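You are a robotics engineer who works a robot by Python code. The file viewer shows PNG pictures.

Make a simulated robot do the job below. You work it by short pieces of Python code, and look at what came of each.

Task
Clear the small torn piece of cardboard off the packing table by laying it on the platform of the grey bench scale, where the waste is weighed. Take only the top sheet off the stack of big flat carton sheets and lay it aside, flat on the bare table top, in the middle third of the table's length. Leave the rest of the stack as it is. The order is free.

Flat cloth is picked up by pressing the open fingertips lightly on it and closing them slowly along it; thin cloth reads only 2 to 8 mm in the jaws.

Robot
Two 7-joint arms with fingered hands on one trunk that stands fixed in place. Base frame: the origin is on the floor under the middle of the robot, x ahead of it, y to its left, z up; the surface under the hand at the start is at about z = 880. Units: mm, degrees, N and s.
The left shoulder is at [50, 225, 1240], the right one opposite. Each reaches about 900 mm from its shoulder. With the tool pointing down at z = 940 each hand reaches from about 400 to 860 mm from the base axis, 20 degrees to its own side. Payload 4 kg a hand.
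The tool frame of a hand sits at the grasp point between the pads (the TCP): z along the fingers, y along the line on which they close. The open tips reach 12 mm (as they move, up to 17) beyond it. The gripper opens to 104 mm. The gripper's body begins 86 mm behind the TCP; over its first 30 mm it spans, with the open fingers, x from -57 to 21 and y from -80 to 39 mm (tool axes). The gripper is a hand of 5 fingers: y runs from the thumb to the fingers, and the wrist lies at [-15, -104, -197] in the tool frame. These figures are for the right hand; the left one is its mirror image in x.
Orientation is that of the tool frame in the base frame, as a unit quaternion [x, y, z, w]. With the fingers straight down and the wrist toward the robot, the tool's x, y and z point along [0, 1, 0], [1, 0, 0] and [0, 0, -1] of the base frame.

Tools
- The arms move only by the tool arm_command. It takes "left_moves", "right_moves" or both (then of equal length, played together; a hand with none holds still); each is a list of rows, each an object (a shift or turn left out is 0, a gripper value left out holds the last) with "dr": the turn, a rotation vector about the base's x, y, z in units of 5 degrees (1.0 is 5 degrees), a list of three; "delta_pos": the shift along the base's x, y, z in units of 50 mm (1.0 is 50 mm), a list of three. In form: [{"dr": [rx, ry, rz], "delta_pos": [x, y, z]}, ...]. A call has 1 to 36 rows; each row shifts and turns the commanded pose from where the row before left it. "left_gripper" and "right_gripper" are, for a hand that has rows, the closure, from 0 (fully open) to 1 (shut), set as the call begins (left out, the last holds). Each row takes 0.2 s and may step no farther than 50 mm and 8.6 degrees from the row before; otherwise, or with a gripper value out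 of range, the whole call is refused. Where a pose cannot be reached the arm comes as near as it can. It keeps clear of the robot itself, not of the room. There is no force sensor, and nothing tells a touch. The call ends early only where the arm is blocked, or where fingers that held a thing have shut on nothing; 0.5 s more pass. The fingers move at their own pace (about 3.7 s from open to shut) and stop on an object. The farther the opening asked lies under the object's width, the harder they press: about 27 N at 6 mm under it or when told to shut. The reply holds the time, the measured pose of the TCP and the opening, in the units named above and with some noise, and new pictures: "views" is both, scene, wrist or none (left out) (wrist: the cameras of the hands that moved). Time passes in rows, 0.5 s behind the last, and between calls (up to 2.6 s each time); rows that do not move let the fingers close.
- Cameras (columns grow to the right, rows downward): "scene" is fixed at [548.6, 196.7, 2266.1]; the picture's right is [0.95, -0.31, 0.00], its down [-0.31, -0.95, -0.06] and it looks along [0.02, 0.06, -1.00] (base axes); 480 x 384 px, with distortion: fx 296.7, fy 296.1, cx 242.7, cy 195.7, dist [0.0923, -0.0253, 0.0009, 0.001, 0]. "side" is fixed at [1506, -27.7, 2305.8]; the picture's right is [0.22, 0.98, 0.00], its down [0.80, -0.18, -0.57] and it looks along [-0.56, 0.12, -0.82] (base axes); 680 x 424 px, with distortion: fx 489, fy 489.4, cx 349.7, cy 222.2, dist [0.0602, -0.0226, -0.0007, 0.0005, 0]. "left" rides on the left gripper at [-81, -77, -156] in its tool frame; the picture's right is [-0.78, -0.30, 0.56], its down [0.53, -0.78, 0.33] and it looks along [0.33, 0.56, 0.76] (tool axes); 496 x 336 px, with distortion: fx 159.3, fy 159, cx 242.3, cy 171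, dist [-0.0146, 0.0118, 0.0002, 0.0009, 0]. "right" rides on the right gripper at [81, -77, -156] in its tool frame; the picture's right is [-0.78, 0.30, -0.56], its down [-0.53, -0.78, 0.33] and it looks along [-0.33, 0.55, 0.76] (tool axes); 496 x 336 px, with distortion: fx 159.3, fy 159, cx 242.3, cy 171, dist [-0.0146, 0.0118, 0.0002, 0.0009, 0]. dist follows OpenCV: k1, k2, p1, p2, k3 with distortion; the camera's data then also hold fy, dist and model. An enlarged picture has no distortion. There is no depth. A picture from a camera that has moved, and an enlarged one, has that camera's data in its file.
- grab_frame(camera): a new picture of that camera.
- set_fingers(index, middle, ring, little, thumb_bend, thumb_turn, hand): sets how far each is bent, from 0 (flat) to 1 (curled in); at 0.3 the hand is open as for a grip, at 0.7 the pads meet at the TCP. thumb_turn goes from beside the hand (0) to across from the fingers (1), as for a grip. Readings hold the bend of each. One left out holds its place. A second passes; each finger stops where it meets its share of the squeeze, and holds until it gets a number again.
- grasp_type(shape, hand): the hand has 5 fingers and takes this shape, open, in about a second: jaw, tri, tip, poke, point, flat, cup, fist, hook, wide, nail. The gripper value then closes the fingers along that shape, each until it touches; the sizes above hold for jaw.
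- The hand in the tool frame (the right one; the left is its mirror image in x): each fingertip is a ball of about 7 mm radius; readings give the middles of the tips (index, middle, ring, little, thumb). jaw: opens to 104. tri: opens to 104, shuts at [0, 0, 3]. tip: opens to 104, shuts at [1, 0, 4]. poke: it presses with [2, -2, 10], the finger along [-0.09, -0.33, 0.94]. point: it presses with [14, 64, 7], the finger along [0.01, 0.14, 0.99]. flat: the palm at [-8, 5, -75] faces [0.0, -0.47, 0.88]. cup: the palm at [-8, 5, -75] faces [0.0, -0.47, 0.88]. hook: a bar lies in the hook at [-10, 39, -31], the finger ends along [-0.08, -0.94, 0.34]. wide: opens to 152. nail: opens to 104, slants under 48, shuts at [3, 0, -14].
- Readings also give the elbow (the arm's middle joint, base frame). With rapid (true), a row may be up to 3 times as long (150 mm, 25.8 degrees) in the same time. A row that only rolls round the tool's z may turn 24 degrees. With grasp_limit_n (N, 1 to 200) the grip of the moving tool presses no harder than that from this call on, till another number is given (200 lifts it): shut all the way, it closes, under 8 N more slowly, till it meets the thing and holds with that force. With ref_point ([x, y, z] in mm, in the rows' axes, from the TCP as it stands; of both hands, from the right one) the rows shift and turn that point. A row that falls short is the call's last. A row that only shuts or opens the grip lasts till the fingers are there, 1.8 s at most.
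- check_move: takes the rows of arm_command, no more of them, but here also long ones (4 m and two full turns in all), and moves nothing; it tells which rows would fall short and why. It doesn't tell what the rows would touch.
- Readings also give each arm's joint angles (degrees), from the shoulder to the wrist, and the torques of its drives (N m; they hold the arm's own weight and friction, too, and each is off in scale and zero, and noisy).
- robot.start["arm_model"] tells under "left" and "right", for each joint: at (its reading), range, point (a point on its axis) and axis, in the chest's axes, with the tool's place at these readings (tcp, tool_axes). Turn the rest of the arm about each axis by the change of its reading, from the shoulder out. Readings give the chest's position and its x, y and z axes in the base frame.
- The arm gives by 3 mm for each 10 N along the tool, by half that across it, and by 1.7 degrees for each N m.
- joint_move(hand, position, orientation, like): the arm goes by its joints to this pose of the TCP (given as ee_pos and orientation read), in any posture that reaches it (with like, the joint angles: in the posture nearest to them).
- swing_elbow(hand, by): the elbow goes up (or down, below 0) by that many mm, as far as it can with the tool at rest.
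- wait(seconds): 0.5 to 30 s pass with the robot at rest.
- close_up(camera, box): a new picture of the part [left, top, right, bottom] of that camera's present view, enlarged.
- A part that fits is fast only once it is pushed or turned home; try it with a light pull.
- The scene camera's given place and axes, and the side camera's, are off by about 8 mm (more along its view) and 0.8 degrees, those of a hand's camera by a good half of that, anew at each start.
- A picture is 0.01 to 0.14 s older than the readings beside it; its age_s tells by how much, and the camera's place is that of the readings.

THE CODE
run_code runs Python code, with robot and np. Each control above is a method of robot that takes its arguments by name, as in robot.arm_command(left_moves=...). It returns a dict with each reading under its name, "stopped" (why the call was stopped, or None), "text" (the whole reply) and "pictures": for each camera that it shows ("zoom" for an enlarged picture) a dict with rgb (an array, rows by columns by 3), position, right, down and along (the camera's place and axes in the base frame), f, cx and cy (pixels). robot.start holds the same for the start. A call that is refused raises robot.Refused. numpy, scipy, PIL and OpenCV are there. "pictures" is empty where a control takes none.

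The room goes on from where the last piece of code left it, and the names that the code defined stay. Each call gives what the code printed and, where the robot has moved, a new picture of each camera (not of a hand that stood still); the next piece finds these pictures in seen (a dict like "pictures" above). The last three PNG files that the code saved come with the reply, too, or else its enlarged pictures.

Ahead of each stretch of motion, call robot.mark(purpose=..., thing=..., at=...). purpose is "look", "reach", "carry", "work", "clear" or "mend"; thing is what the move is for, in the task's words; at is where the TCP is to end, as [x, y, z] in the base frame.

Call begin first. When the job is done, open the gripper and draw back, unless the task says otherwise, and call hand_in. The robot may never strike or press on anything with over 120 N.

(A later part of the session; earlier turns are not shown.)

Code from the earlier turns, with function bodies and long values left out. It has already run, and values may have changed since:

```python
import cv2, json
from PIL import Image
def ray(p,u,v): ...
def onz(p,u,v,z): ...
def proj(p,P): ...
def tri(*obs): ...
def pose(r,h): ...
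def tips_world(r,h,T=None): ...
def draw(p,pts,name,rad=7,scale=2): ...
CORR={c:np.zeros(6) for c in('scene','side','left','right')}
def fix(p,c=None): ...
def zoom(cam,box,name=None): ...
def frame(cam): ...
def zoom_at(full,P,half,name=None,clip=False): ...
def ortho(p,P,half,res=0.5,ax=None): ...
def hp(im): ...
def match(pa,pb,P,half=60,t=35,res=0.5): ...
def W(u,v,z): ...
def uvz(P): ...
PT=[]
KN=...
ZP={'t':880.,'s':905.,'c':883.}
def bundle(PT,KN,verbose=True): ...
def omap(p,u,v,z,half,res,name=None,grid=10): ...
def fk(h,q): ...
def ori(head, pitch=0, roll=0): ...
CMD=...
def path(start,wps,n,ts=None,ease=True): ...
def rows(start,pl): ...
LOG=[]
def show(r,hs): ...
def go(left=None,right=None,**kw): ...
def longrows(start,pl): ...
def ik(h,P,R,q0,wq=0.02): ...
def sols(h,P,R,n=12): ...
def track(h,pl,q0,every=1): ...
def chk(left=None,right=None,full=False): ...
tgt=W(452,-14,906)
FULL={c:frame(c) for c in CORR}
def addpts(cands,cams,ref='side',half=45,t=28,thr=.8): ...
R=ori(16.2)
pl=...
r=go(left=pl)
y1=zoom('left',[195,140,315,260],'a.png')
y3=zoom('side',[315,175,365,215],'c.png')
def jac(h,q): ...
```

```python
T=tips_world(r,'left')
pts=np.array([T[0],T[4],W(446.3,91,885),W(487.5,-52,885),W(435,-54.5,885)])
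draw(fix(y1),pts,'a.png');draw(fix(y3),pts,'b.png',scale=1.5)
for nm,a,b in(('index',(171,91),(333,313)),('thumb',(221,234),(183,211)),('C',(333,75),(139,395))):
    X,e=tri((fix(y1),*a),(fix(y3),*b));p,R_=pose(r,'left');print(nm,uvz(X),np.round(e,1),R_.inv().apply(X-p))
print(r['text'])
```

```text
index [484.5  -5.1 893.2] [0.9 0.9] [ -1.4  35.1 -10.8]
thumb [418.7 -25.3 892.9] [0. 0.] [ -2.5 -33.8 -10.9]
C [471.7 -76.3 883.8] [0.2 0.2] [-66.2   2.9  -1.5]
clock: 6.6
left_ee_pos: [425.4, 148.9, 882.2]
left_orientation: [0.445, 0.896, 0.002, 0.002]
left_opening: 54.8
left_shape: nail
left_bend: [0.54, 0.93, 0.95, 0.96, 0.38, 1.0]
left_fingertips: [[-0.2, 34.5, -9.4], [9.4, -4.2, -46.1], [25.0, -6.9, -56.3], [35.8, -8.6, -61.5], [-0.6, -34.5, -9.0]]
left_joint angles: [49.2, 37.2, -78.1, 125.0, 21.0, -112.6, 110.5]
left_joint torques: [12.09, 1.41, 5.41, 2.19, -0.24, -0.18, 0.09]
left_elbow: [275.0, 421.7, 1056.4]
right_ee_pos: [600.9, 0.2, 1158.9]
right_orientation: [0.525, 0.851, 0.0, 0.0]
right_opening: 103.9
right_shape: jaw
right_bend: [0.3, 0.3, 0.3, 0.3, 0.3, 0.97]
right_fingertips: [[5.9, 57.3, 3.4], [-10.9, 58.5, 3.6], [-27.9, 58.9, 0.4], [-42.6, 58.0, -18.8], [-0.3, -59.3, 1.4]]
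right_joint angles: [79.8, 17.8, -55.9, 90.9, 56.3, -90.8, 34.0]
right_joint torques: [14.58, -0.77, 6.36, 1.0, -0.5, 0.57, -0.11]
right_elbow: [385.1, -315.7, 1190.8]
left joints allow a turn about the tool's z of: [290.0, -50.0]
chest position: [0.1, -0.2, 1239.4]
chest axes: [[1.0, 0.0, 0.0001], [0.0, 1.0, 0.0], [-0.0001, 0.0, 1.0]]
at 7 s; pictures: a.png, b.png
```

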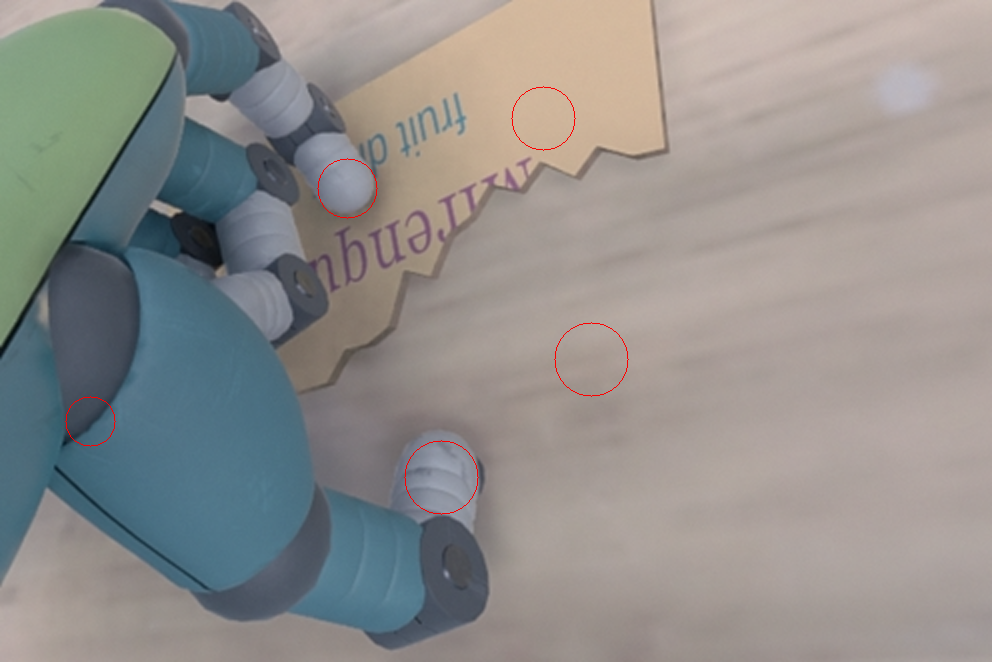

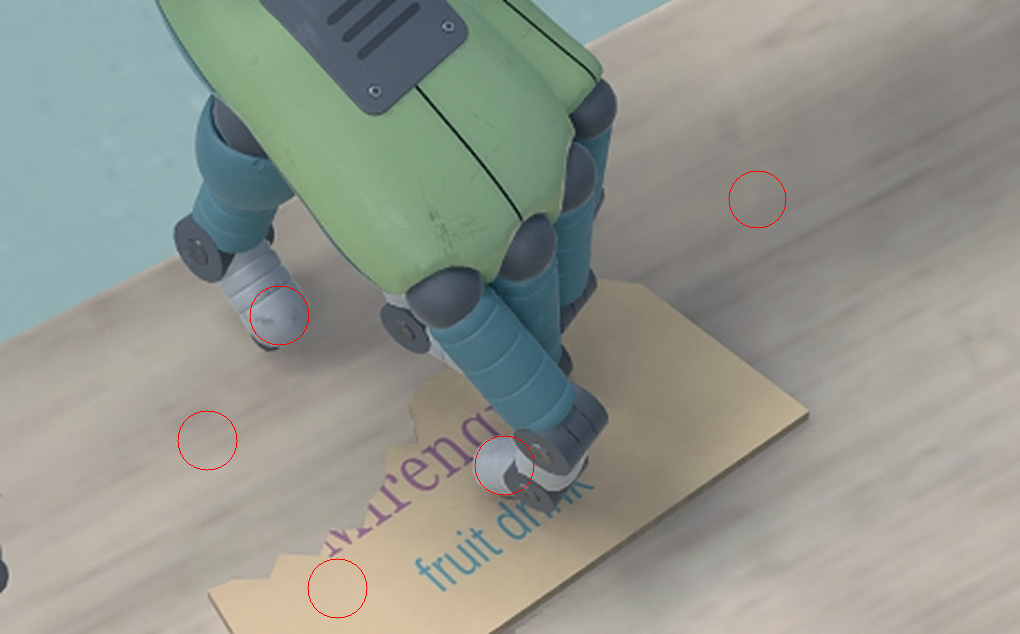

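```python
FULL={c:frame(c) for c in CORR}
ys=zoom_at(FULL['side'],W(480,-5,884),95);yl=zoom_at(FULL['left'],W(480,-25,884),75)
omap(ys,470,-10,884.5,90,.2,'a.png');omap(yl,470,-10,884.5,90,.2,'b.png');
print(LOG[0][1]['text'])
```

```text
clock: 5.2
left_ee_pos: [429.0, 149.0, 906.7]
left_orientation: [0.445, 0.896, 0.001, -0.002]
left_opening: 55.1
left_shape: nail
left_bend: [0.54, 0.93, 0.95, 0.96, 0.38, 1.0]
left_fingertips: [[-0.2, 34.5, -9.4], [9.4, -4.2, -46.1], [25.0, -6.9, -56.3], [35.8, -8.6, -61.5], [-0.6, -34.5, -9.0]]
left_joint angles: [51.7, 37.2, -76.2, 126.6, 24.6, -115.2, 109.8]
left_joint torques: [14.02, 0.3, 6.83, 2.48, -0.73, -0.16, 0.14]
left_elbow: [280.5, 422.8, 1064.1]
right_ee_pos: [600.9, 0.6, 1159.0]
right_orientation: [0.525, 0.851, -0.001, -0.001]
right_opening: 103.9
right_shape: jaw
right_bend: [0.3, 0.3, 0.3, 0.3, 0.3, 0.97]
right_fingertips: [[5.9, 57.3, 3.4], [-10.9, 58.5, 3.6], [-27.9, 58.9, 0.4], [-42.6, 58.0, -18.8], [-0.3, -59.3, 1.4]]
right_joint angles: [79.8, 17.8, -55.9, 90.9, 56.3, -90.8, 34.0]
right_joint torques: [13.87, 0.43, 6.44, 1.17, -0.51, 0.58, -0.06]
right_elbow: [385.1, -315.7, 1190.8]
left joints allow a turn about the tool's z of: [290.0, -50.0]
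chest position: [0.1, 0.0, 1239.4]
chest axes: [[1.0, 0.0001, 0.0001], [-0.0001, 1.0, -0.0001], [-0.0001, 0.0001, 1.0]]
at 7 s; pictures: a.png, b.png
```

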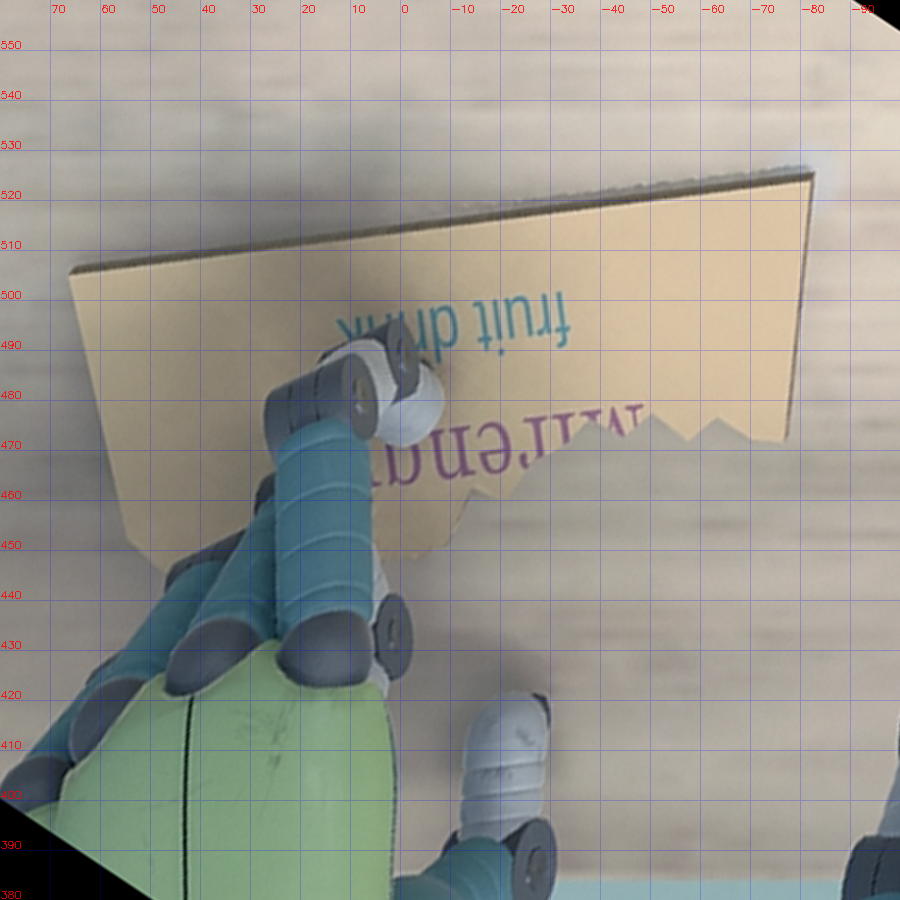

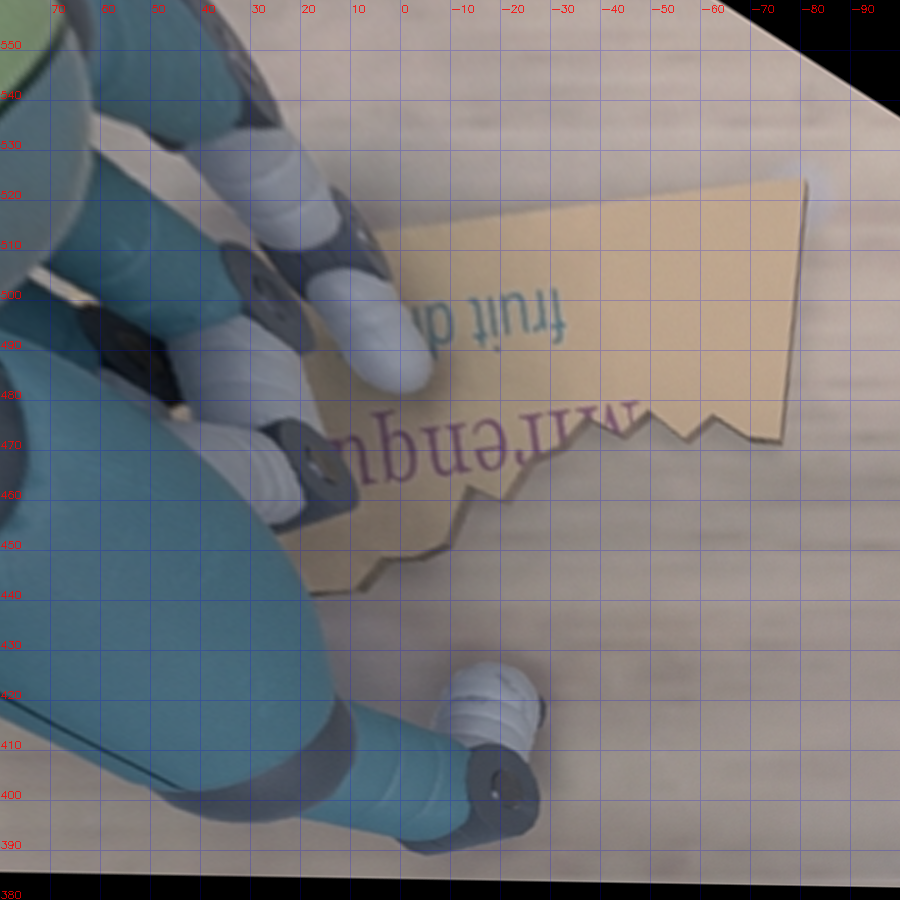

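```python
R=ori(7.4);G=(492.3,-37.6)
robot.mark(purpose='mend',thing='small torn piece of cardboard',at=W(*G,877).round(0).tolist())
pl=[(W(450.5,-14.4,887),ori(16.2)),(W(454,-16.5,896),ori(15.5)),(W(466,-23,901),ori(13)),(W(480,-31,901),ori(10)),(W(490,-36.5,897),ori(8)),(W(*G,890),R),(W(*G,883.5),R),(W(*G,879.5),R),(W(*G,877.3),R)]
chk(left=pl)
r=go(left=pl)
print(uvz(tips_world(r,'left')))
y1=zoom('left',[195,140,315,260],'a.png')
y3=zoom_at(FULL['side'],W(*G,890),55,'b.png')
```

```text
every row is in reach
left t 8.9 uvz [492.6 -37.2 879.3] err [0.3 0.4 2. ] rot [-0.2 -0.3  0. ] open 55.0 bend [0.54, 0.93, 0.95, 0.96, 0.38, 1.0]
  tips [[-0.2, 34.5, -9.4], [9.4, -4.2, -46.1], [25.0, -6.9, -56.3], [35.8, -8.6, -61.5], [0.3, -34.7, -9.9]]
  q [52.6, 37.5, -77.9, 118.6, 22.3, -101.7, 100.4] tau [12.85, 0.65, 6.1, 0.97, -0.4, 0.2, 0.08]
[[526.8 -32.9 888.9]
 [487.  -28.3 925.3]
 [482.2 -13.1 935.5]
 [479.1  -2.6 940.6]
 [458.1 -41.3 889. ]]
at 9 s; pictures: scene, left, side, a.png, b.png
```

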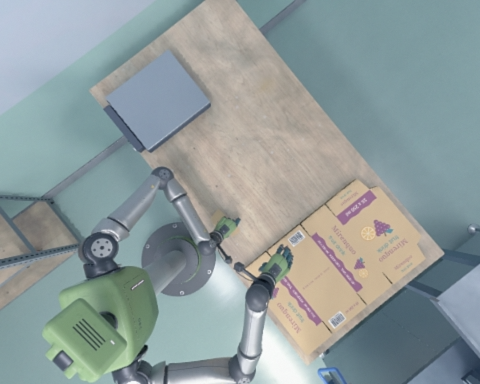

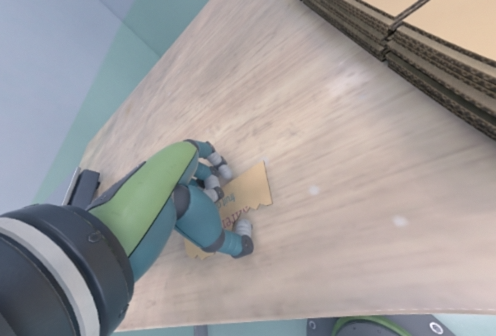

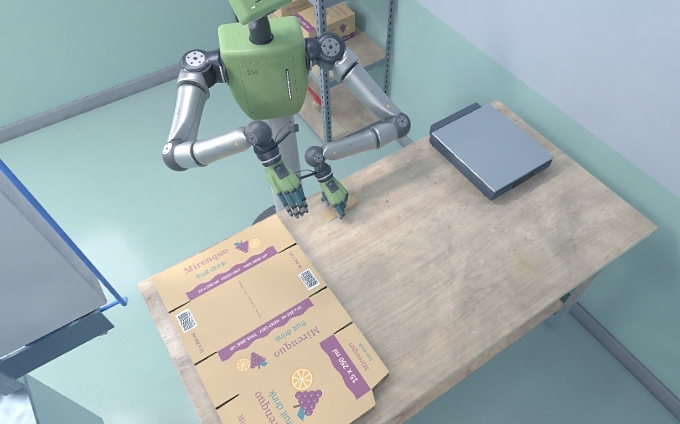

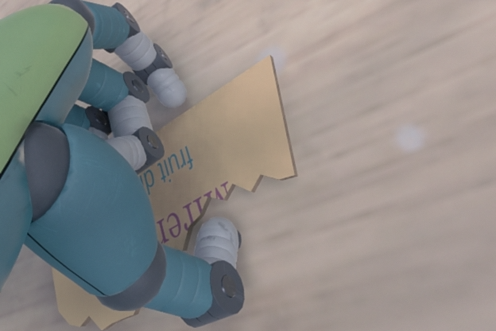

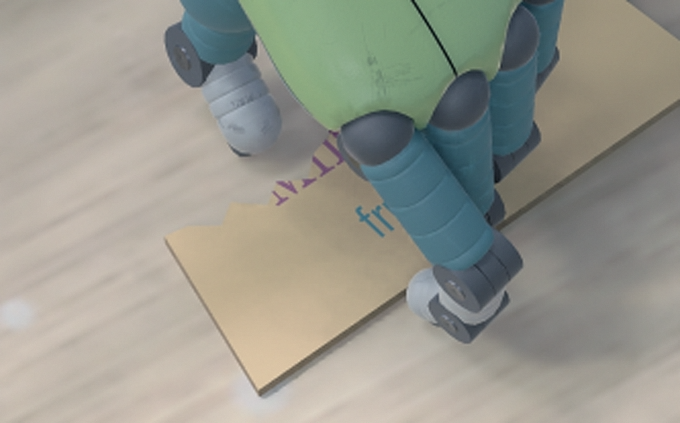

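```python
robot.mark(purpose='reach',thing='small torn piece of cardboard',at=W(*G,877).round(0).tolist())
pl=[(W(*G,z),R) for z in(877.3,877.1,876.8,876.5,876.3,876.3,876.3,876.3)]
r=go(left=pl,left_gripper=1.0,grasp_limit_n=5)
print(uvz(tips_world(r,'left')))
y1=zoom('left',[195,140,315,260],'a.png')
y3=zoom_at(FULL['side'],W(*G,890),55,'b.png')
```

```text
left t 13.0 uvz [491.8 -38.  876.3] err [-0.5 -0.4  0. ] rot [-0.1 -0.2  0. ] open 0.0 bend [0.76, 0.97, 0.99, 0.99, 0.5, 1.0]
  tips [[-4.9, 3.6, -12.8], [9.7, -4.2, -53.2], [25.0, -6.0, -60.9], [35.7, -7.1, -66.3], [-2.1, -8.0, -14.6]]
  q [52.4, 37.5, -78.1, 118.4, 22.1, -101.5, 100.5] tau [15.02, 0.86, 7.48, 2.34, -0.79, -0.06, 0.13]
[[495.9 -42.3 889.1]
 [486.1 -28.8 929.5]
 [482.3 -13.8 937.1]
 [479.9  -3.3 942.5]
 [484.  -41.  890.9]]
at 13 s; pictures: scene, left, side, a.png, b.png
```

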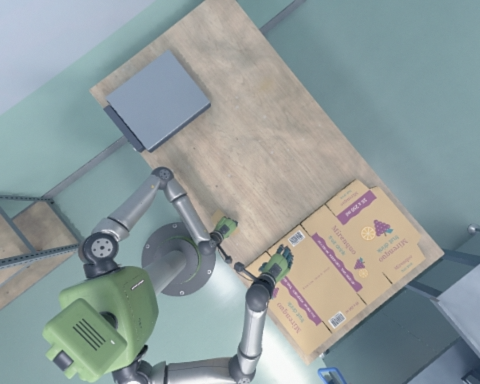

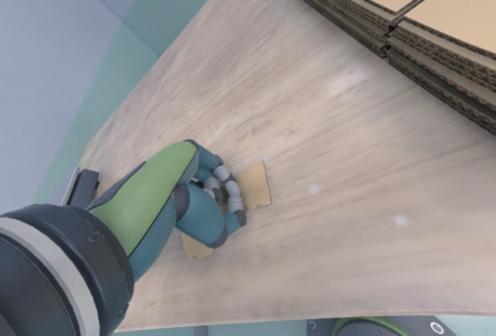

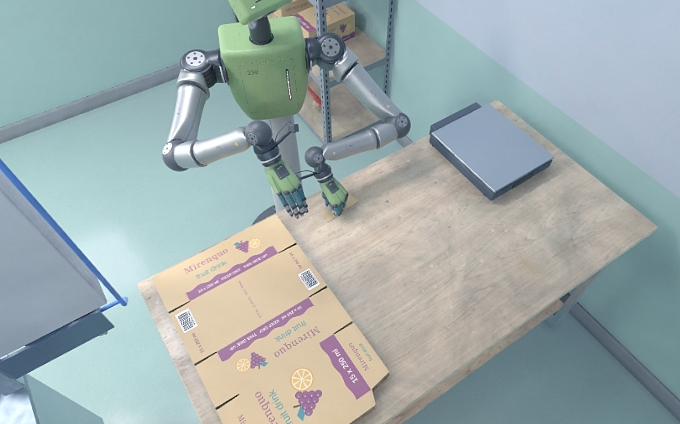

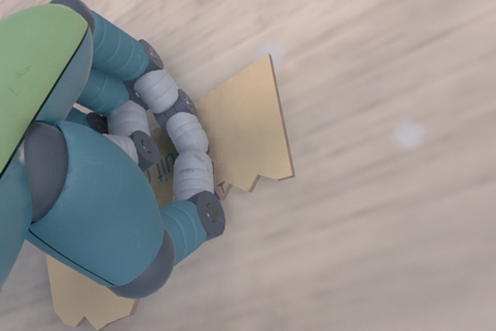

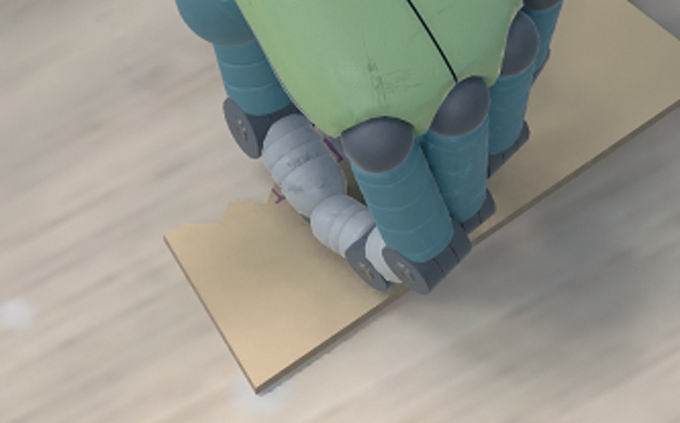

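```python
FULL={c:frame(c) for c in CORR}
ys=zoom_at(FULL['side'],W(480,-5,884),95);yl=zoom_at(FULL['left'],W(480,-25,884),75)
omap(ys,470,-10,884.5,90,.2,'a.png')
yl2=zoom('left',[210,160,270,230],'b.png')
ys2=zoom_at(FULL['side'],W(490,-42,888),25,'c.png')
```

```text
at 13 s; pictures: a.png, b.png, c.png
```

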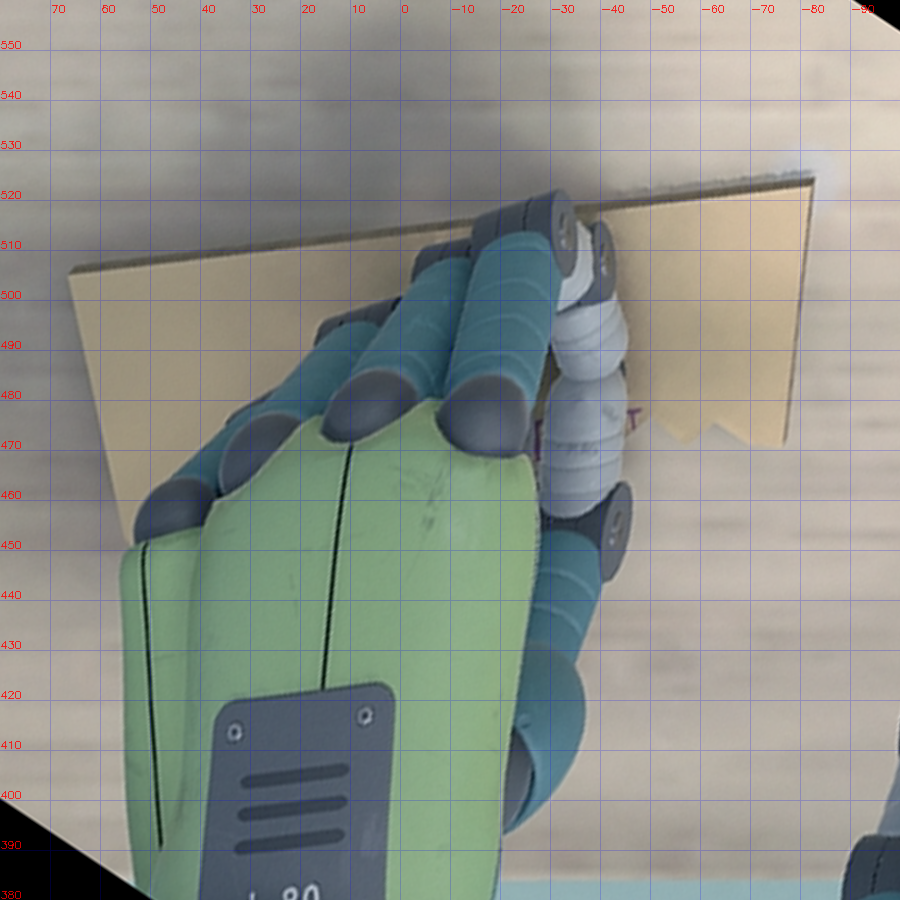

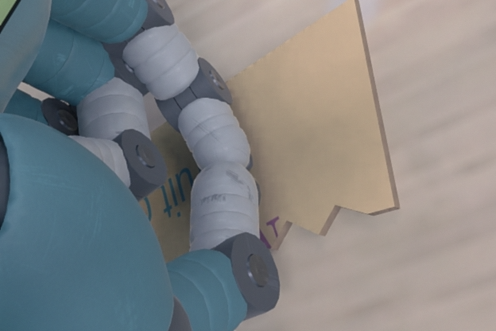

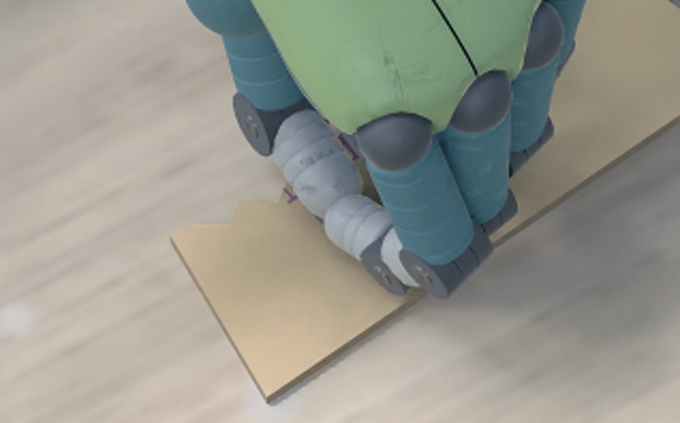

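```python
G=(494.3,-38.5)
robot.mark(purpose='mend',thing='small torn piece of cardboard',at=W(*G,873).round(0).tolist())
pl=[(W(492.8,-37.8,880),R),(W(493.5,-38.1,882.5),R)]+[(W(*G,882.5),R)]*5
r=go(left=pl,left_gripper=0.54)
T=tips_world(r,'left');print(uvz(T))
FULL['left']=frame('left')
y1=zoom('left',[200,150,290,250],'a.png')
y3=zoom_at(FULL['side'],W(*G,888),40,'b.png')
```

```text
left t 14.5 uvz [493.7 -37.9 882.6] err [-0.6  0.6  0.1] rot [-0.1 -0.2  0. ] open 47.6 bend [0.6, 0.93, 0.95, 0.96, 0.38, 1.0]
  tips [[-1.2, 31.4, -14.1], [8.6, -4.0, -48.2], [24.2, -7.3, -55.2], [37.0, -8.4, -61.8], [-1.0, -32.4, -13.8]]
  q [52.8, 37.5, -77.6, 118.5, 22.6, -101.9, 100.0] tau [15.02, 1.11, 7.44, 2.26, -0.83, -0.05, 0.11]
[[525.  -35.  896.8]
 [488.5 -29.7 930.8]
 [483.1 -14.7 937.7]
 [480.4  -2.1 944.3]
 [461.7 -43.  896.3]]
at 15 s; pictures: scene, left, side, a.png, b.png
```

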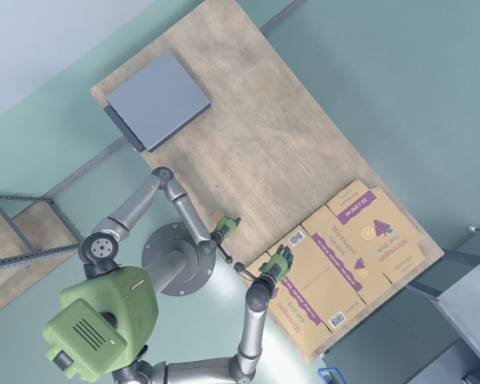

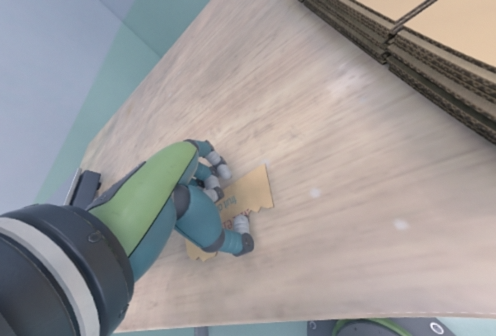

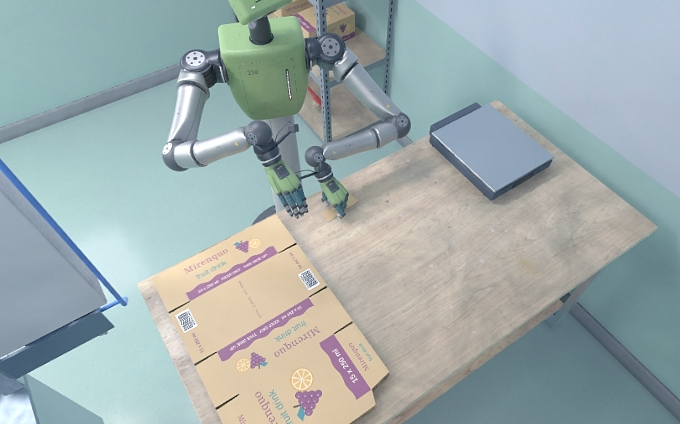

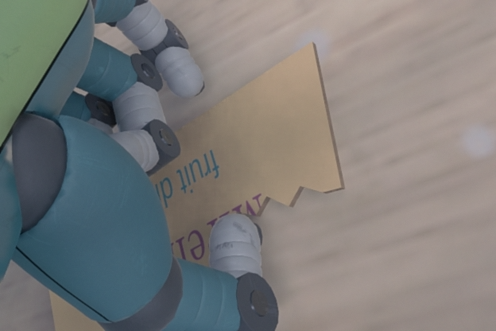

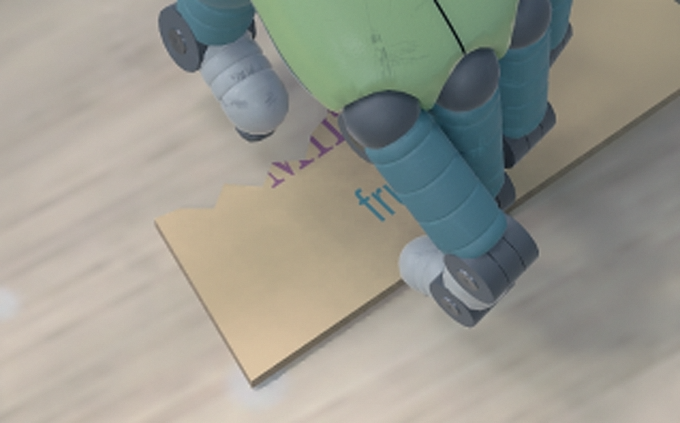

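```python
yl=zoom_at(FULL['left'],W(495,-40,884),50)
im=omap(yl,495,-40,884.3,50,.125)
for t in uvz(T[[0,4]]):
    cv2.circle(im,(int((-40-t[1])/.125+400),int((495-t[0])/.125+400)),int(7/.125),(255,0,0),1)
Image.fromarray(im).save('a.png')
ya=zoom('left',[228,205,258,235],'b.png');yb=zoom_at(FULL['side'],T[4],14,'c.png')
X,e=tri((fix(y1),261,230),(fix(y3),240,139));print(uvz(X),e)
X,e=tri((fix(y1),187,78),(fix(y3),428,264));print('index',uvz(X),e)
X,e=tri((fix(y1),236,236),(fix(y3),257,102));print('thumb',uvz(X),e)
print(uvz(onz(fix(y1),201,93,890)))
```

```text
[464.4 -48.6 888.1] [0.1792640125807959, 0.17926401258076946]
index [525.1 -35.  896.1] [0.9658250236939905, 0.9658250236939756]
thumb [463.1 -43.1 896.2] [0.907504752560886, 0.9075047525608284]
[520.1 -37.2 890. ]
at 15 s; pictures: a.png, b.png, c.png
```

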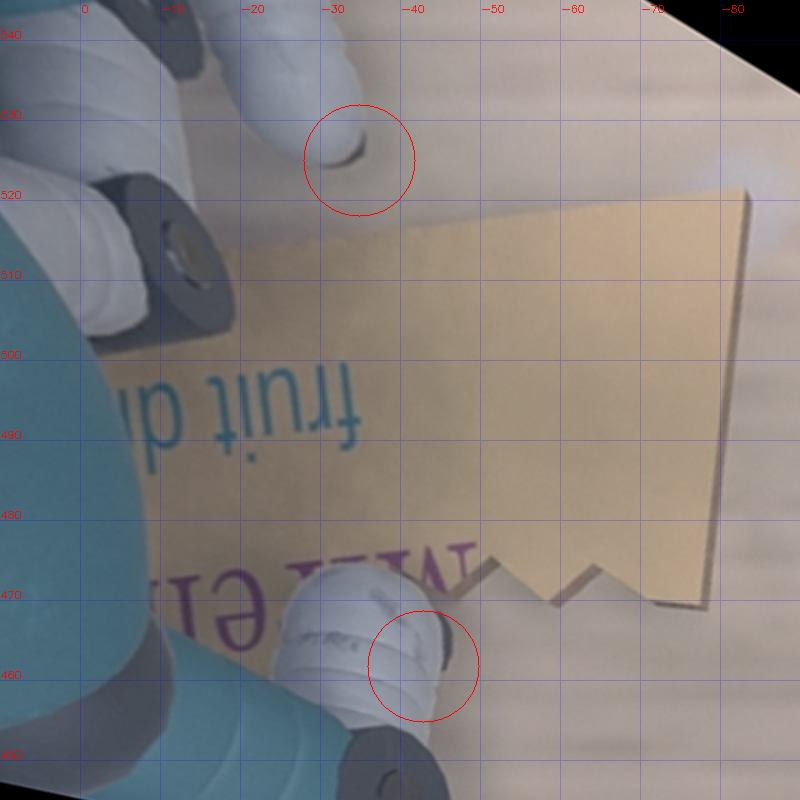

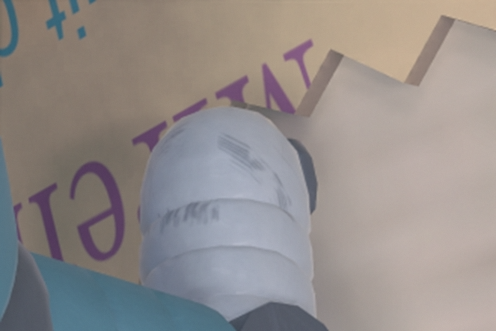

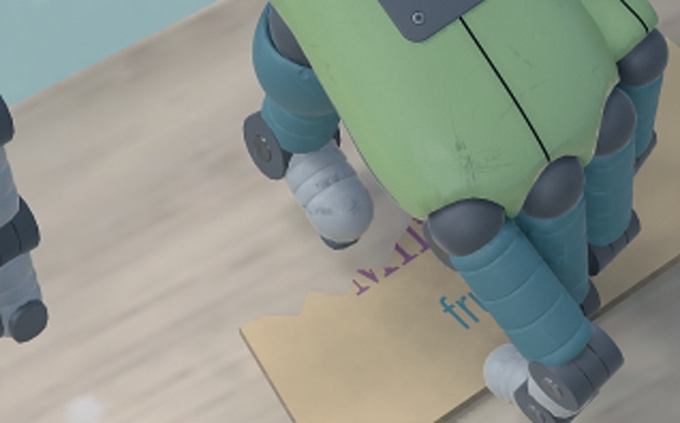

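```python
pl=[(W(*G,z),R) for z in(878,874.5,872.6)]
r=go(left=pl)
T=tips_world(r,'left');print(uvz(T))
def force(h,r1,r0):
    p,R_,pts,ax=fk(h,r1[h+'_joint angles']);J=np.cross(ax,(p-pts)/1000)
    d=np.array(r0[h+'_joint torques'])-np.array(r1[h+'_joint torques']);w=1/np.array([.35,.35,.15,.15,.05,.05,.04])
    return uvz(np.linalg.lstsq(J*w[:,None],d*w,rcond=None)[0])
print('force on hand',force('left',r,LOG[-2][1]))
y1=zoom('left',[200,150,290,250],'a.png')
y3=zoom_at(FULL['side'],W(*G,888),40,'b.png')
```

```text
left t 15.3 uvz [494.6 -38.2 873.6] err [0.3 0.3 1. ] rot [-0.1 -0.2  0. ] open 47.6 bend [0.6, 0.93, 0.95, 0.96, 0.39, 1.0]
  tips [[-1.2, 31.4, -14.1], [8.6, -4.0, -48.2], [24.2, -7.3, -55.2], [37.0, -8.4, -61.8], [-1.0, -32.4, -13.8]]
  q [52.1, 37.3, -78.0, 117.7, 21.7, -101.0, 100.2] tau [13.42, 1.76, 6.75, 1.48, -0.6, -0.03, 0.05]
[[525.8 -35.3 887.8]
 [489.3 -30.1 921.8]
 [484.  -15.  928.7]
 [481.2  -2.4 935.3]
 [462.5 -43.3 887.3]]
force on hand [-0.7 -0.   3.3]
at 15 s; pictures: scene, left, side, a.png, b.png
```

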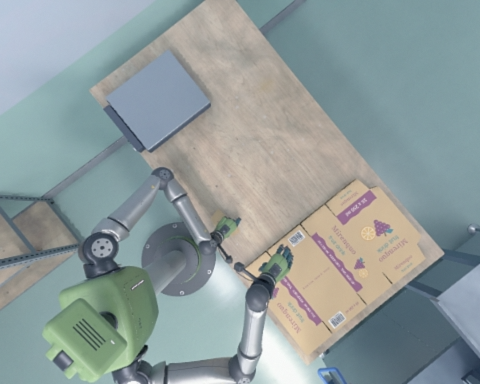

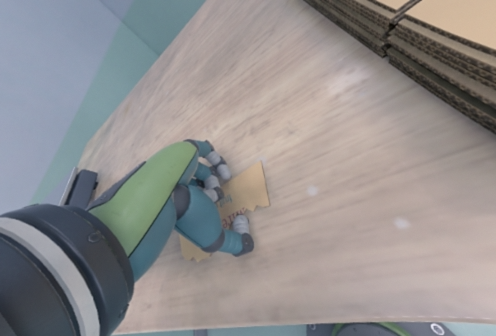

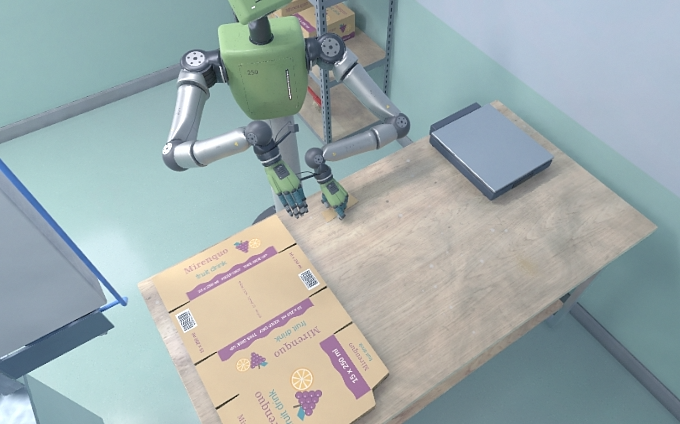

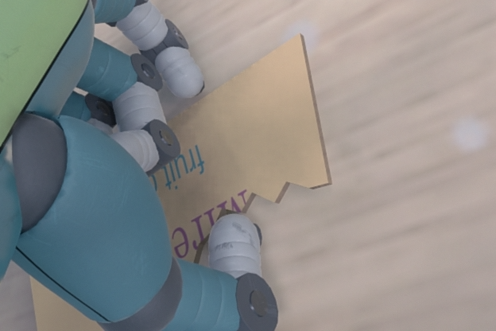

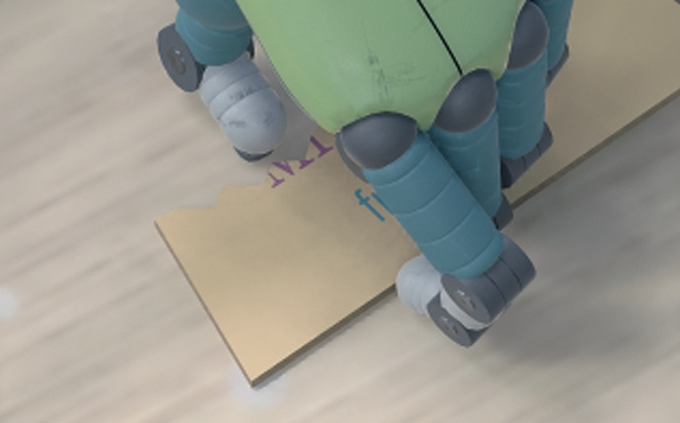

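```python
robot.mark(purpose='reach',thing='small torn piece of cardboard',at=W(*G,872).round(0).tolist())
pl=[(W(*G,z),R) for z in(872.1,872.1,872.1,872.1)]
r=go(left=pl,left_gripper=1.0,grasp_limit_n=5)
T=tips_world(r,'left');print(uvz(T));print('force on hand',force('left',r,LOG[-3][1]))
y1=zoom('left',[200,150,290,250],'a.png')
y3=zoom_at(FULL['side'],W(*G,888),60,'b.png')
```

```text
left t 16.8 uvz [493.8 -38.1 873.2] err [-0.5  0.4  1.1] rot [-0.1 -0.2  0. ] open 41.5 bend [0.64, 0.98, 1.0, 1.0, 0.43, 1.0]
  tips [[-0.9, 28.3, -14.0], [9.8, -4.4, -54.3], [26.0, -7.3, -62.2], [35.5, -7.4, -66.7], [-1.0, -28.4, -15.5]]
  q [52.1, 37.4, -78.1, 117.7, 21.6, -100.9, 100.2] tau [13.67, 1.16, 6.55, 2.02, -0.45, 0.05, 0.1]
[[521.9 -35.3 887.3]
 [487.9 -28.8 927.5]
 [482.9 -13.1 935.3]
 [481.6  -3.7 939.8]
 [465.7 -42.7 888.6]]
force on hand [0.5 0.3 2.7]
at 17 s; pictures: scene, left, side, a.png, b.png
```

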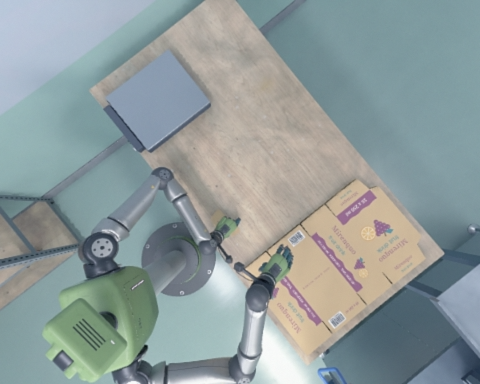

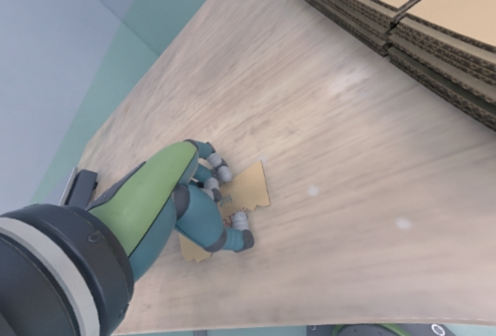

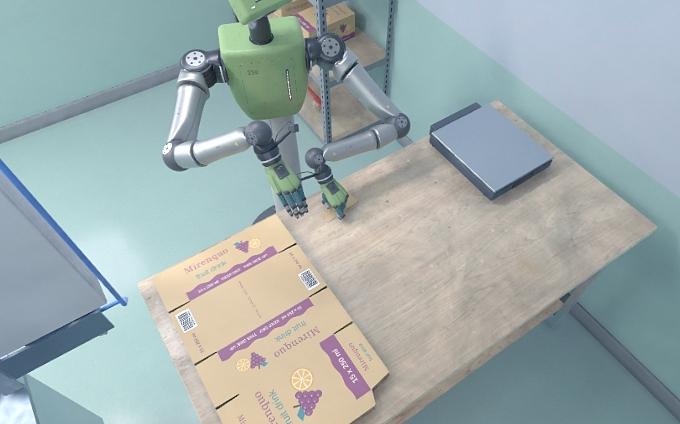

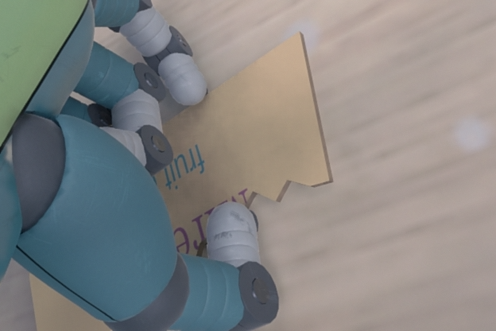

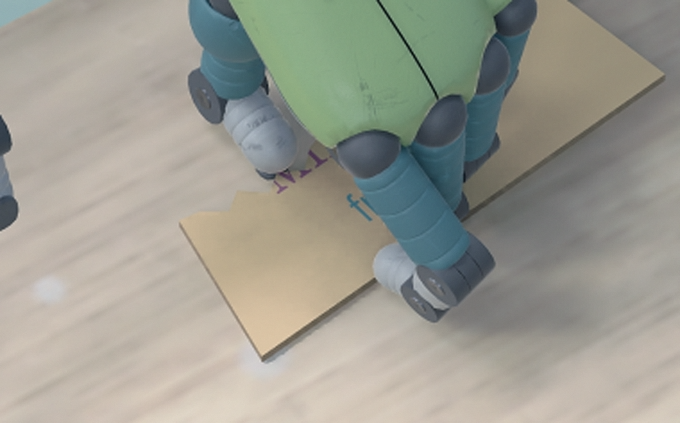

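```python
robot.mark(purpose='carry',thing='small torn piece of cardboard',at=W(630,575,941).round(0).tolist())
pl=[(W(*G,z),R) for z in(876,883,891,899,907)]
r=go(left=pl)
y1=zoom('left',[160,140,300,280],'a.png')
y3=zoom_at(FULL['side'],W(490,-10,915),80,'b.png')
print('B',uvz(onz(fix(y3),340,212,915)))
carry=path(CMD['left'],[(W(600,60,965),ori(8)),(W(680,300,990),ori(12)),(W(650,520,988),ori(15)),(W(635,572,965),ori(15))],20)
track('left',carry,r['left_joint angles']);chk(left=carry)
ysc=zoom('scene',[95,42,225,157]);ysd=zoom('side',[420,92,565,208])
omap(ysc,600,610,948,220,.5,'c.png',50);
```

```text
left t 18.2 uvz [495.3 -38.1 907.5] err [1.  0.4 0.5] rot [-0.1 -0.2  0. ] open 41.4 bend [0.64, 0.99, 1.0, 1.0, 0.43, 1.0]
  tips [[-0.9, 28.3, -14.0], [9.5, -2.6, -57.3], [25.8, -5.7, -64.1], [37.3, -5.9, -70.0], [-2.1, -28.5, -14.2]]
  q [55.0, 37.7, -76.1, 120.5, 25.4, -104.5, 99.5] tau [15.65, 0.29, 7.54, 1.77, -0.73, -0.05, 0.06]
B [493.7 -10.4 915. ]
0 [505. -32. 913.] [  56.   39.  -75.  120.   27. -104.   98.] 0.0 elbow [ 423.  298. 1084.]
1 [526. -18. 925.] [  57.   42.  -73.  119.   29. -102.   95.] 0.0 elbow [ 423.  312. 1096.]
2 [556.   4. 942.] [ 59.  46. -71. 118.  32. -98.  91.] 0.0 elbow [ 422.  333. 1112.]
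3 [581.  29. 955.] [ 60.  50. -69. 116.  35. -95.  87.] 0.0 elbow [ 417.  354. 1126.]
4 [599.  58. 965.] [ 60.  54. -68. 115.  37. -92.  84.] 0.0 elbow [ 407.  377. 1138.]
5 [612.  92. 971.] [ 60.  59. -66. 115.  39. -88.  81.] 0.0 elbow [ 394.  401. 1150.]
6 [625. 127. 976.] [ 60.  64. -65. 114.  41. -85.  78.] 0.0 elbow [ 378.  424. 1162.]
7 [637. 164. 981.] [ 60.  69. -64. 113.  44. -80.  75.] 0.0 elbow [ 362.  445. 1175.]
8 [650. 202. 985.] [ 59.  73. -64. 110.  46. -76.  71.] 0.0 elbow [ 345.  462. 1187.]
9 [662. 239. 988.] [ 59.  77. -63. 107.  49. -72.  67.] 0.0 elbow [ 330.  475. 1197.]
10 [673. 276. 990.] [ 58.  80. -63. 104.  51. -68.  63.] 0.0 elbow [ 317.  485. 1206.]
11 [683. 311. 990.] [ 58.  82. -63. 100.  54. -64.  59.] 0.0 elbow [ 307.  492. 1213.]
12 [686. 348. 990.] [ 57.  85. -63.  97.  57. -60.  55.] 0.0 elbow [ 294.  500. 1222.]
13 [682. 387. 990.] [ 56.  89. -64.  95.  60. -56.  51.] 0.0 elbow [ 277.  509. 1233.]
14 [674. 426. 989.] [ 55.  92. -66.  93.  64. -51.  47.] 0.0 elbow [ 260.  517. 1245.]
15 [664. 465. 989.] [ 54.  96. -67.  90.  69. -47.  42.] 0.0 elbow [ 243.  523. 1257.]
16 [654. 503. 988.] [ 54.  99. -69.  87.  74. -43.  36.] 0.0 elbow [ 230.  526. 1266.]
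17 [645. 538. 984.] [ 54. 100. -71.  83.  80. -40.  29.] 0.0 elbow [ 223.  528. 1271.]
18 [639. 561. 971.] [ 53. 101. -74.  80.  85. -36.  25.] 0.0 elbow [ 220.  529. 1272.]
19 [635. 572. 965.] [ 53. 101. -76.  79.  87. -34.  22.] 0.0 elbow [ 220.  529. 1272.]
every row is in reach
at 18 s; pictures: scene, left, side, a.png, b.png, c.png
```

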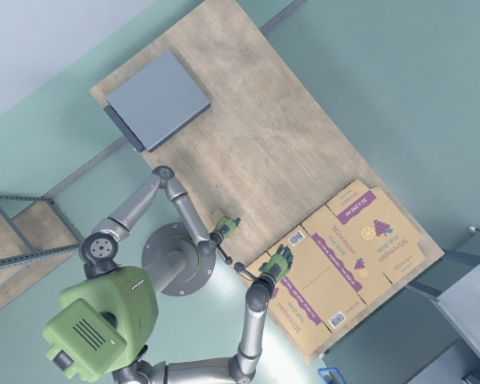

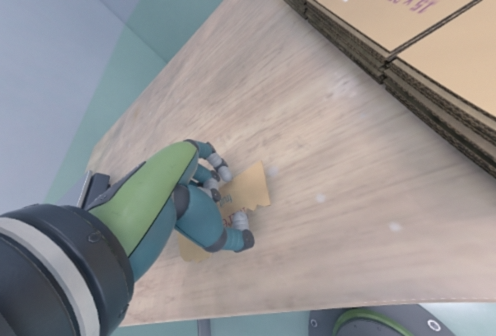

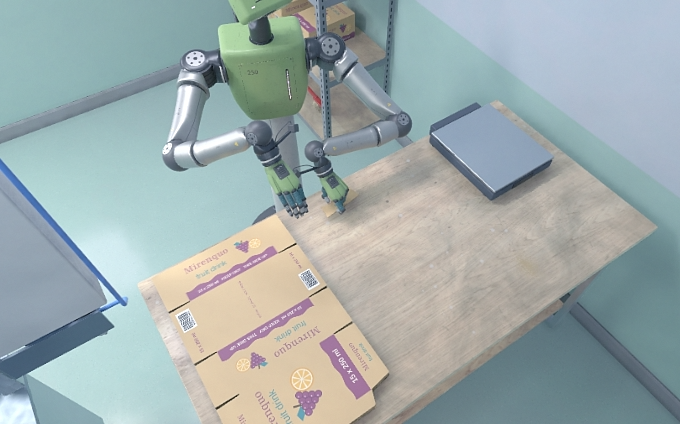

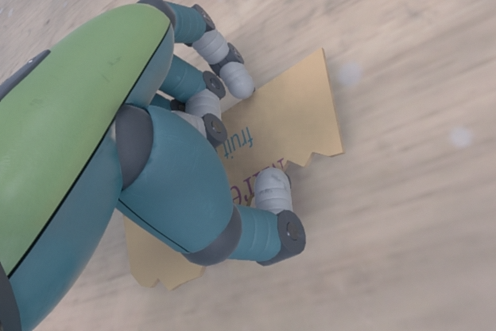

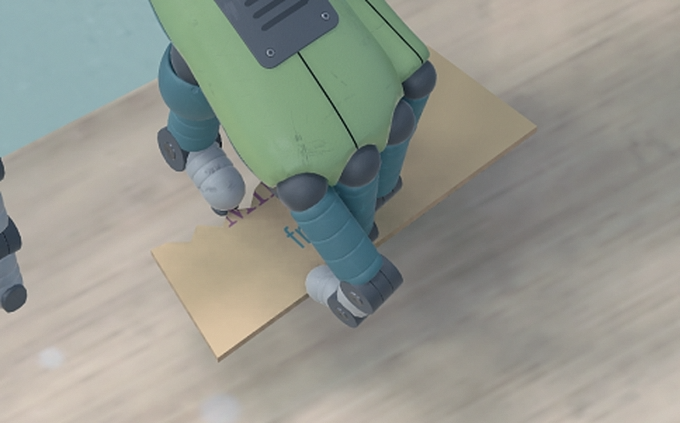

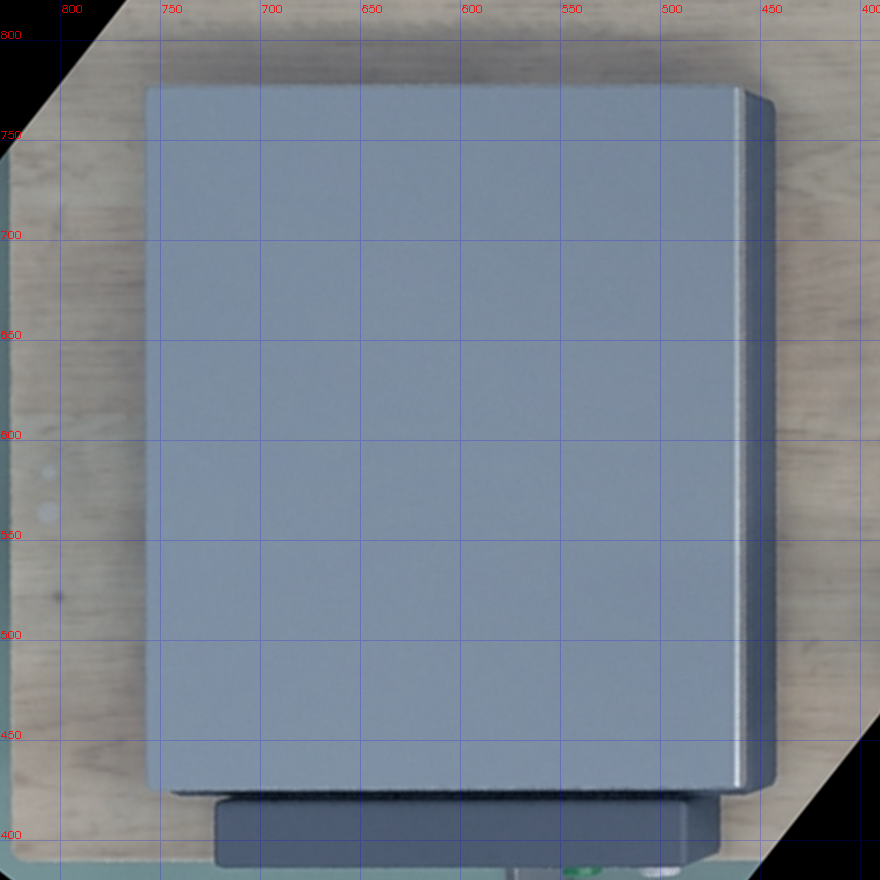

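```python
carry=path(CMD['left'],[(W(590,55,975),ori(8)),(W(670,300,1008),ori(12)),(W(640,520,1000),ori(15)),(W(625,570,968),ori(15))],24)
chk(left=carry)
r=go(left=carry)
FULL={c:frame(c) for c in CORR}
y1=zoom('left',[130,90,400,336],'a.png')
y3=zoom('side',[420,92,565,208],'b.png')
y4=zoom('scene',[95,42,225,157],'c.png')
```

```text
every row is in reach
left t 23.4 uvz [625.  570.4 968.9] err [0.  0.4 0.9] rot [-0.1 -0.1 -0.2] open 40.6 bend [0.65, 0.99, 1.0, 1.0, 0.42, 1.0]
  tips [[-2.4, 27.5, -14.3], [9.5, -2.6, -57.3], [25.1, -4.6, -63.7], [37.3, -5.9, -70.0], [-0.8, -29.3, -14.3]]
  q [52.5, 102.7, -75.8, 81.3, 87.3, -33.6, 22.9] tau [5.08, 10.79, 8.85, -2.65, -0.29, 0.75, 0.15]
at 23 s; pictures: scene, left, side, a.png, b.png, c.png
```

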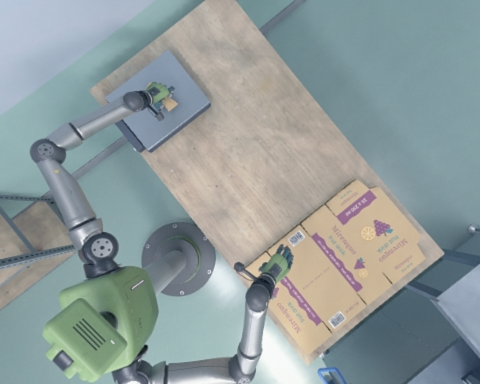

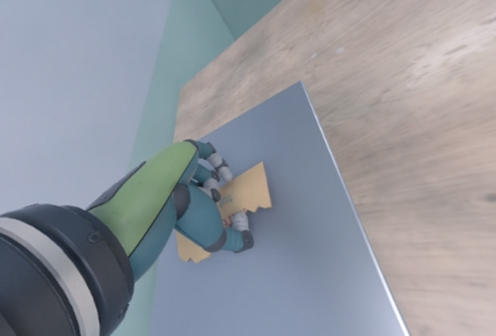

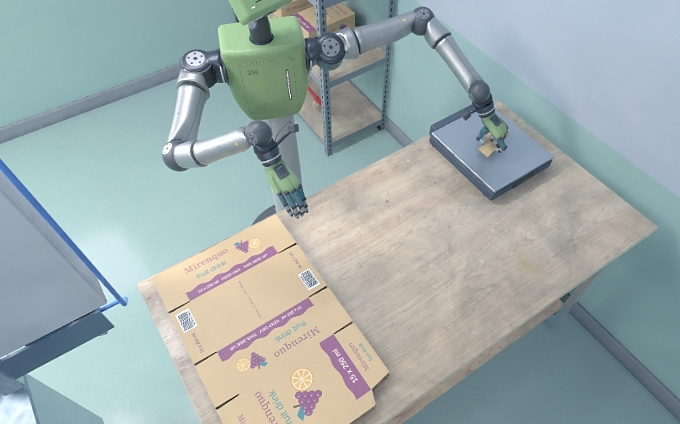

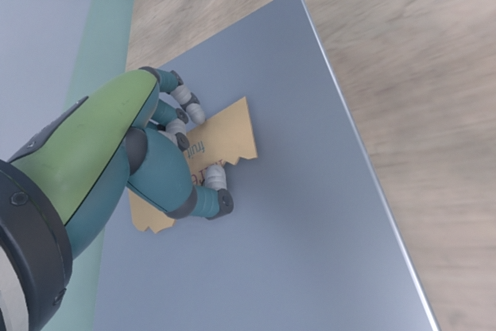

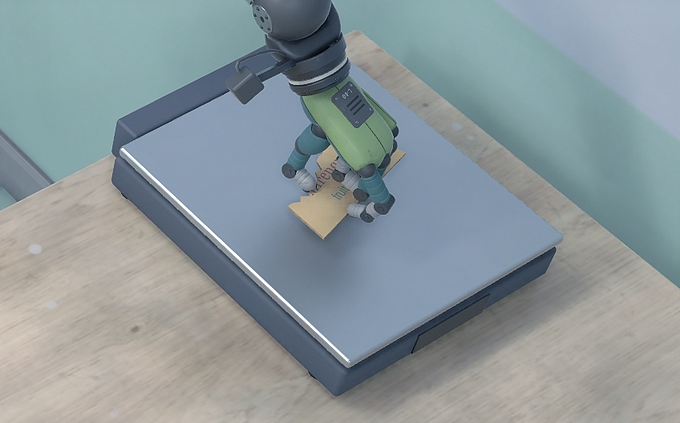

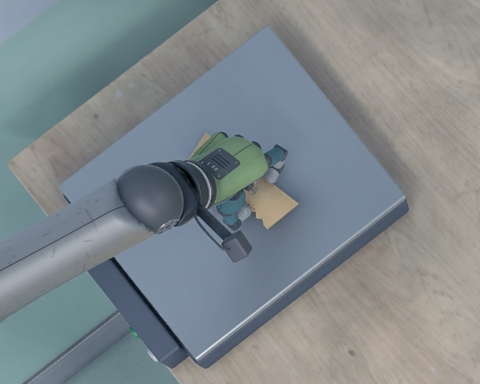

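```python
c=W(777,459,948)
ya=zoom_at(FULL['left'],c,25,'a.png');yb=zoom_at(FULL['side'],c,25,'b.png');yc=zoom_at(FULL['scene'],c,25,'c.png')
for o in([(FULL['left'],301,81),(y3,350,362),(y4,404,196)],[(y3,121,150),(y4,194,359)],[(y3,564,237),(y4,268,27)]):
    X,e=tri(*[(fix(p),u,v) for p,u,v in o]);print(uvz(X),np.round(e,1))
for y in(ya,yb,yc):print(proj(fix(y),c))
```

```text
[776.1 461.9 948.5] [0.7 0.3 0.8]
[423.6 464.7 940. ] [0.1 0.1]
[776.1 756.1 947.1] [1.1 1.1]
[[239.5 168.1]]
[[334.8 208.9]]
[[243.  191.6]]
at 23 s; pictures: a.png, b.png, c.png
```

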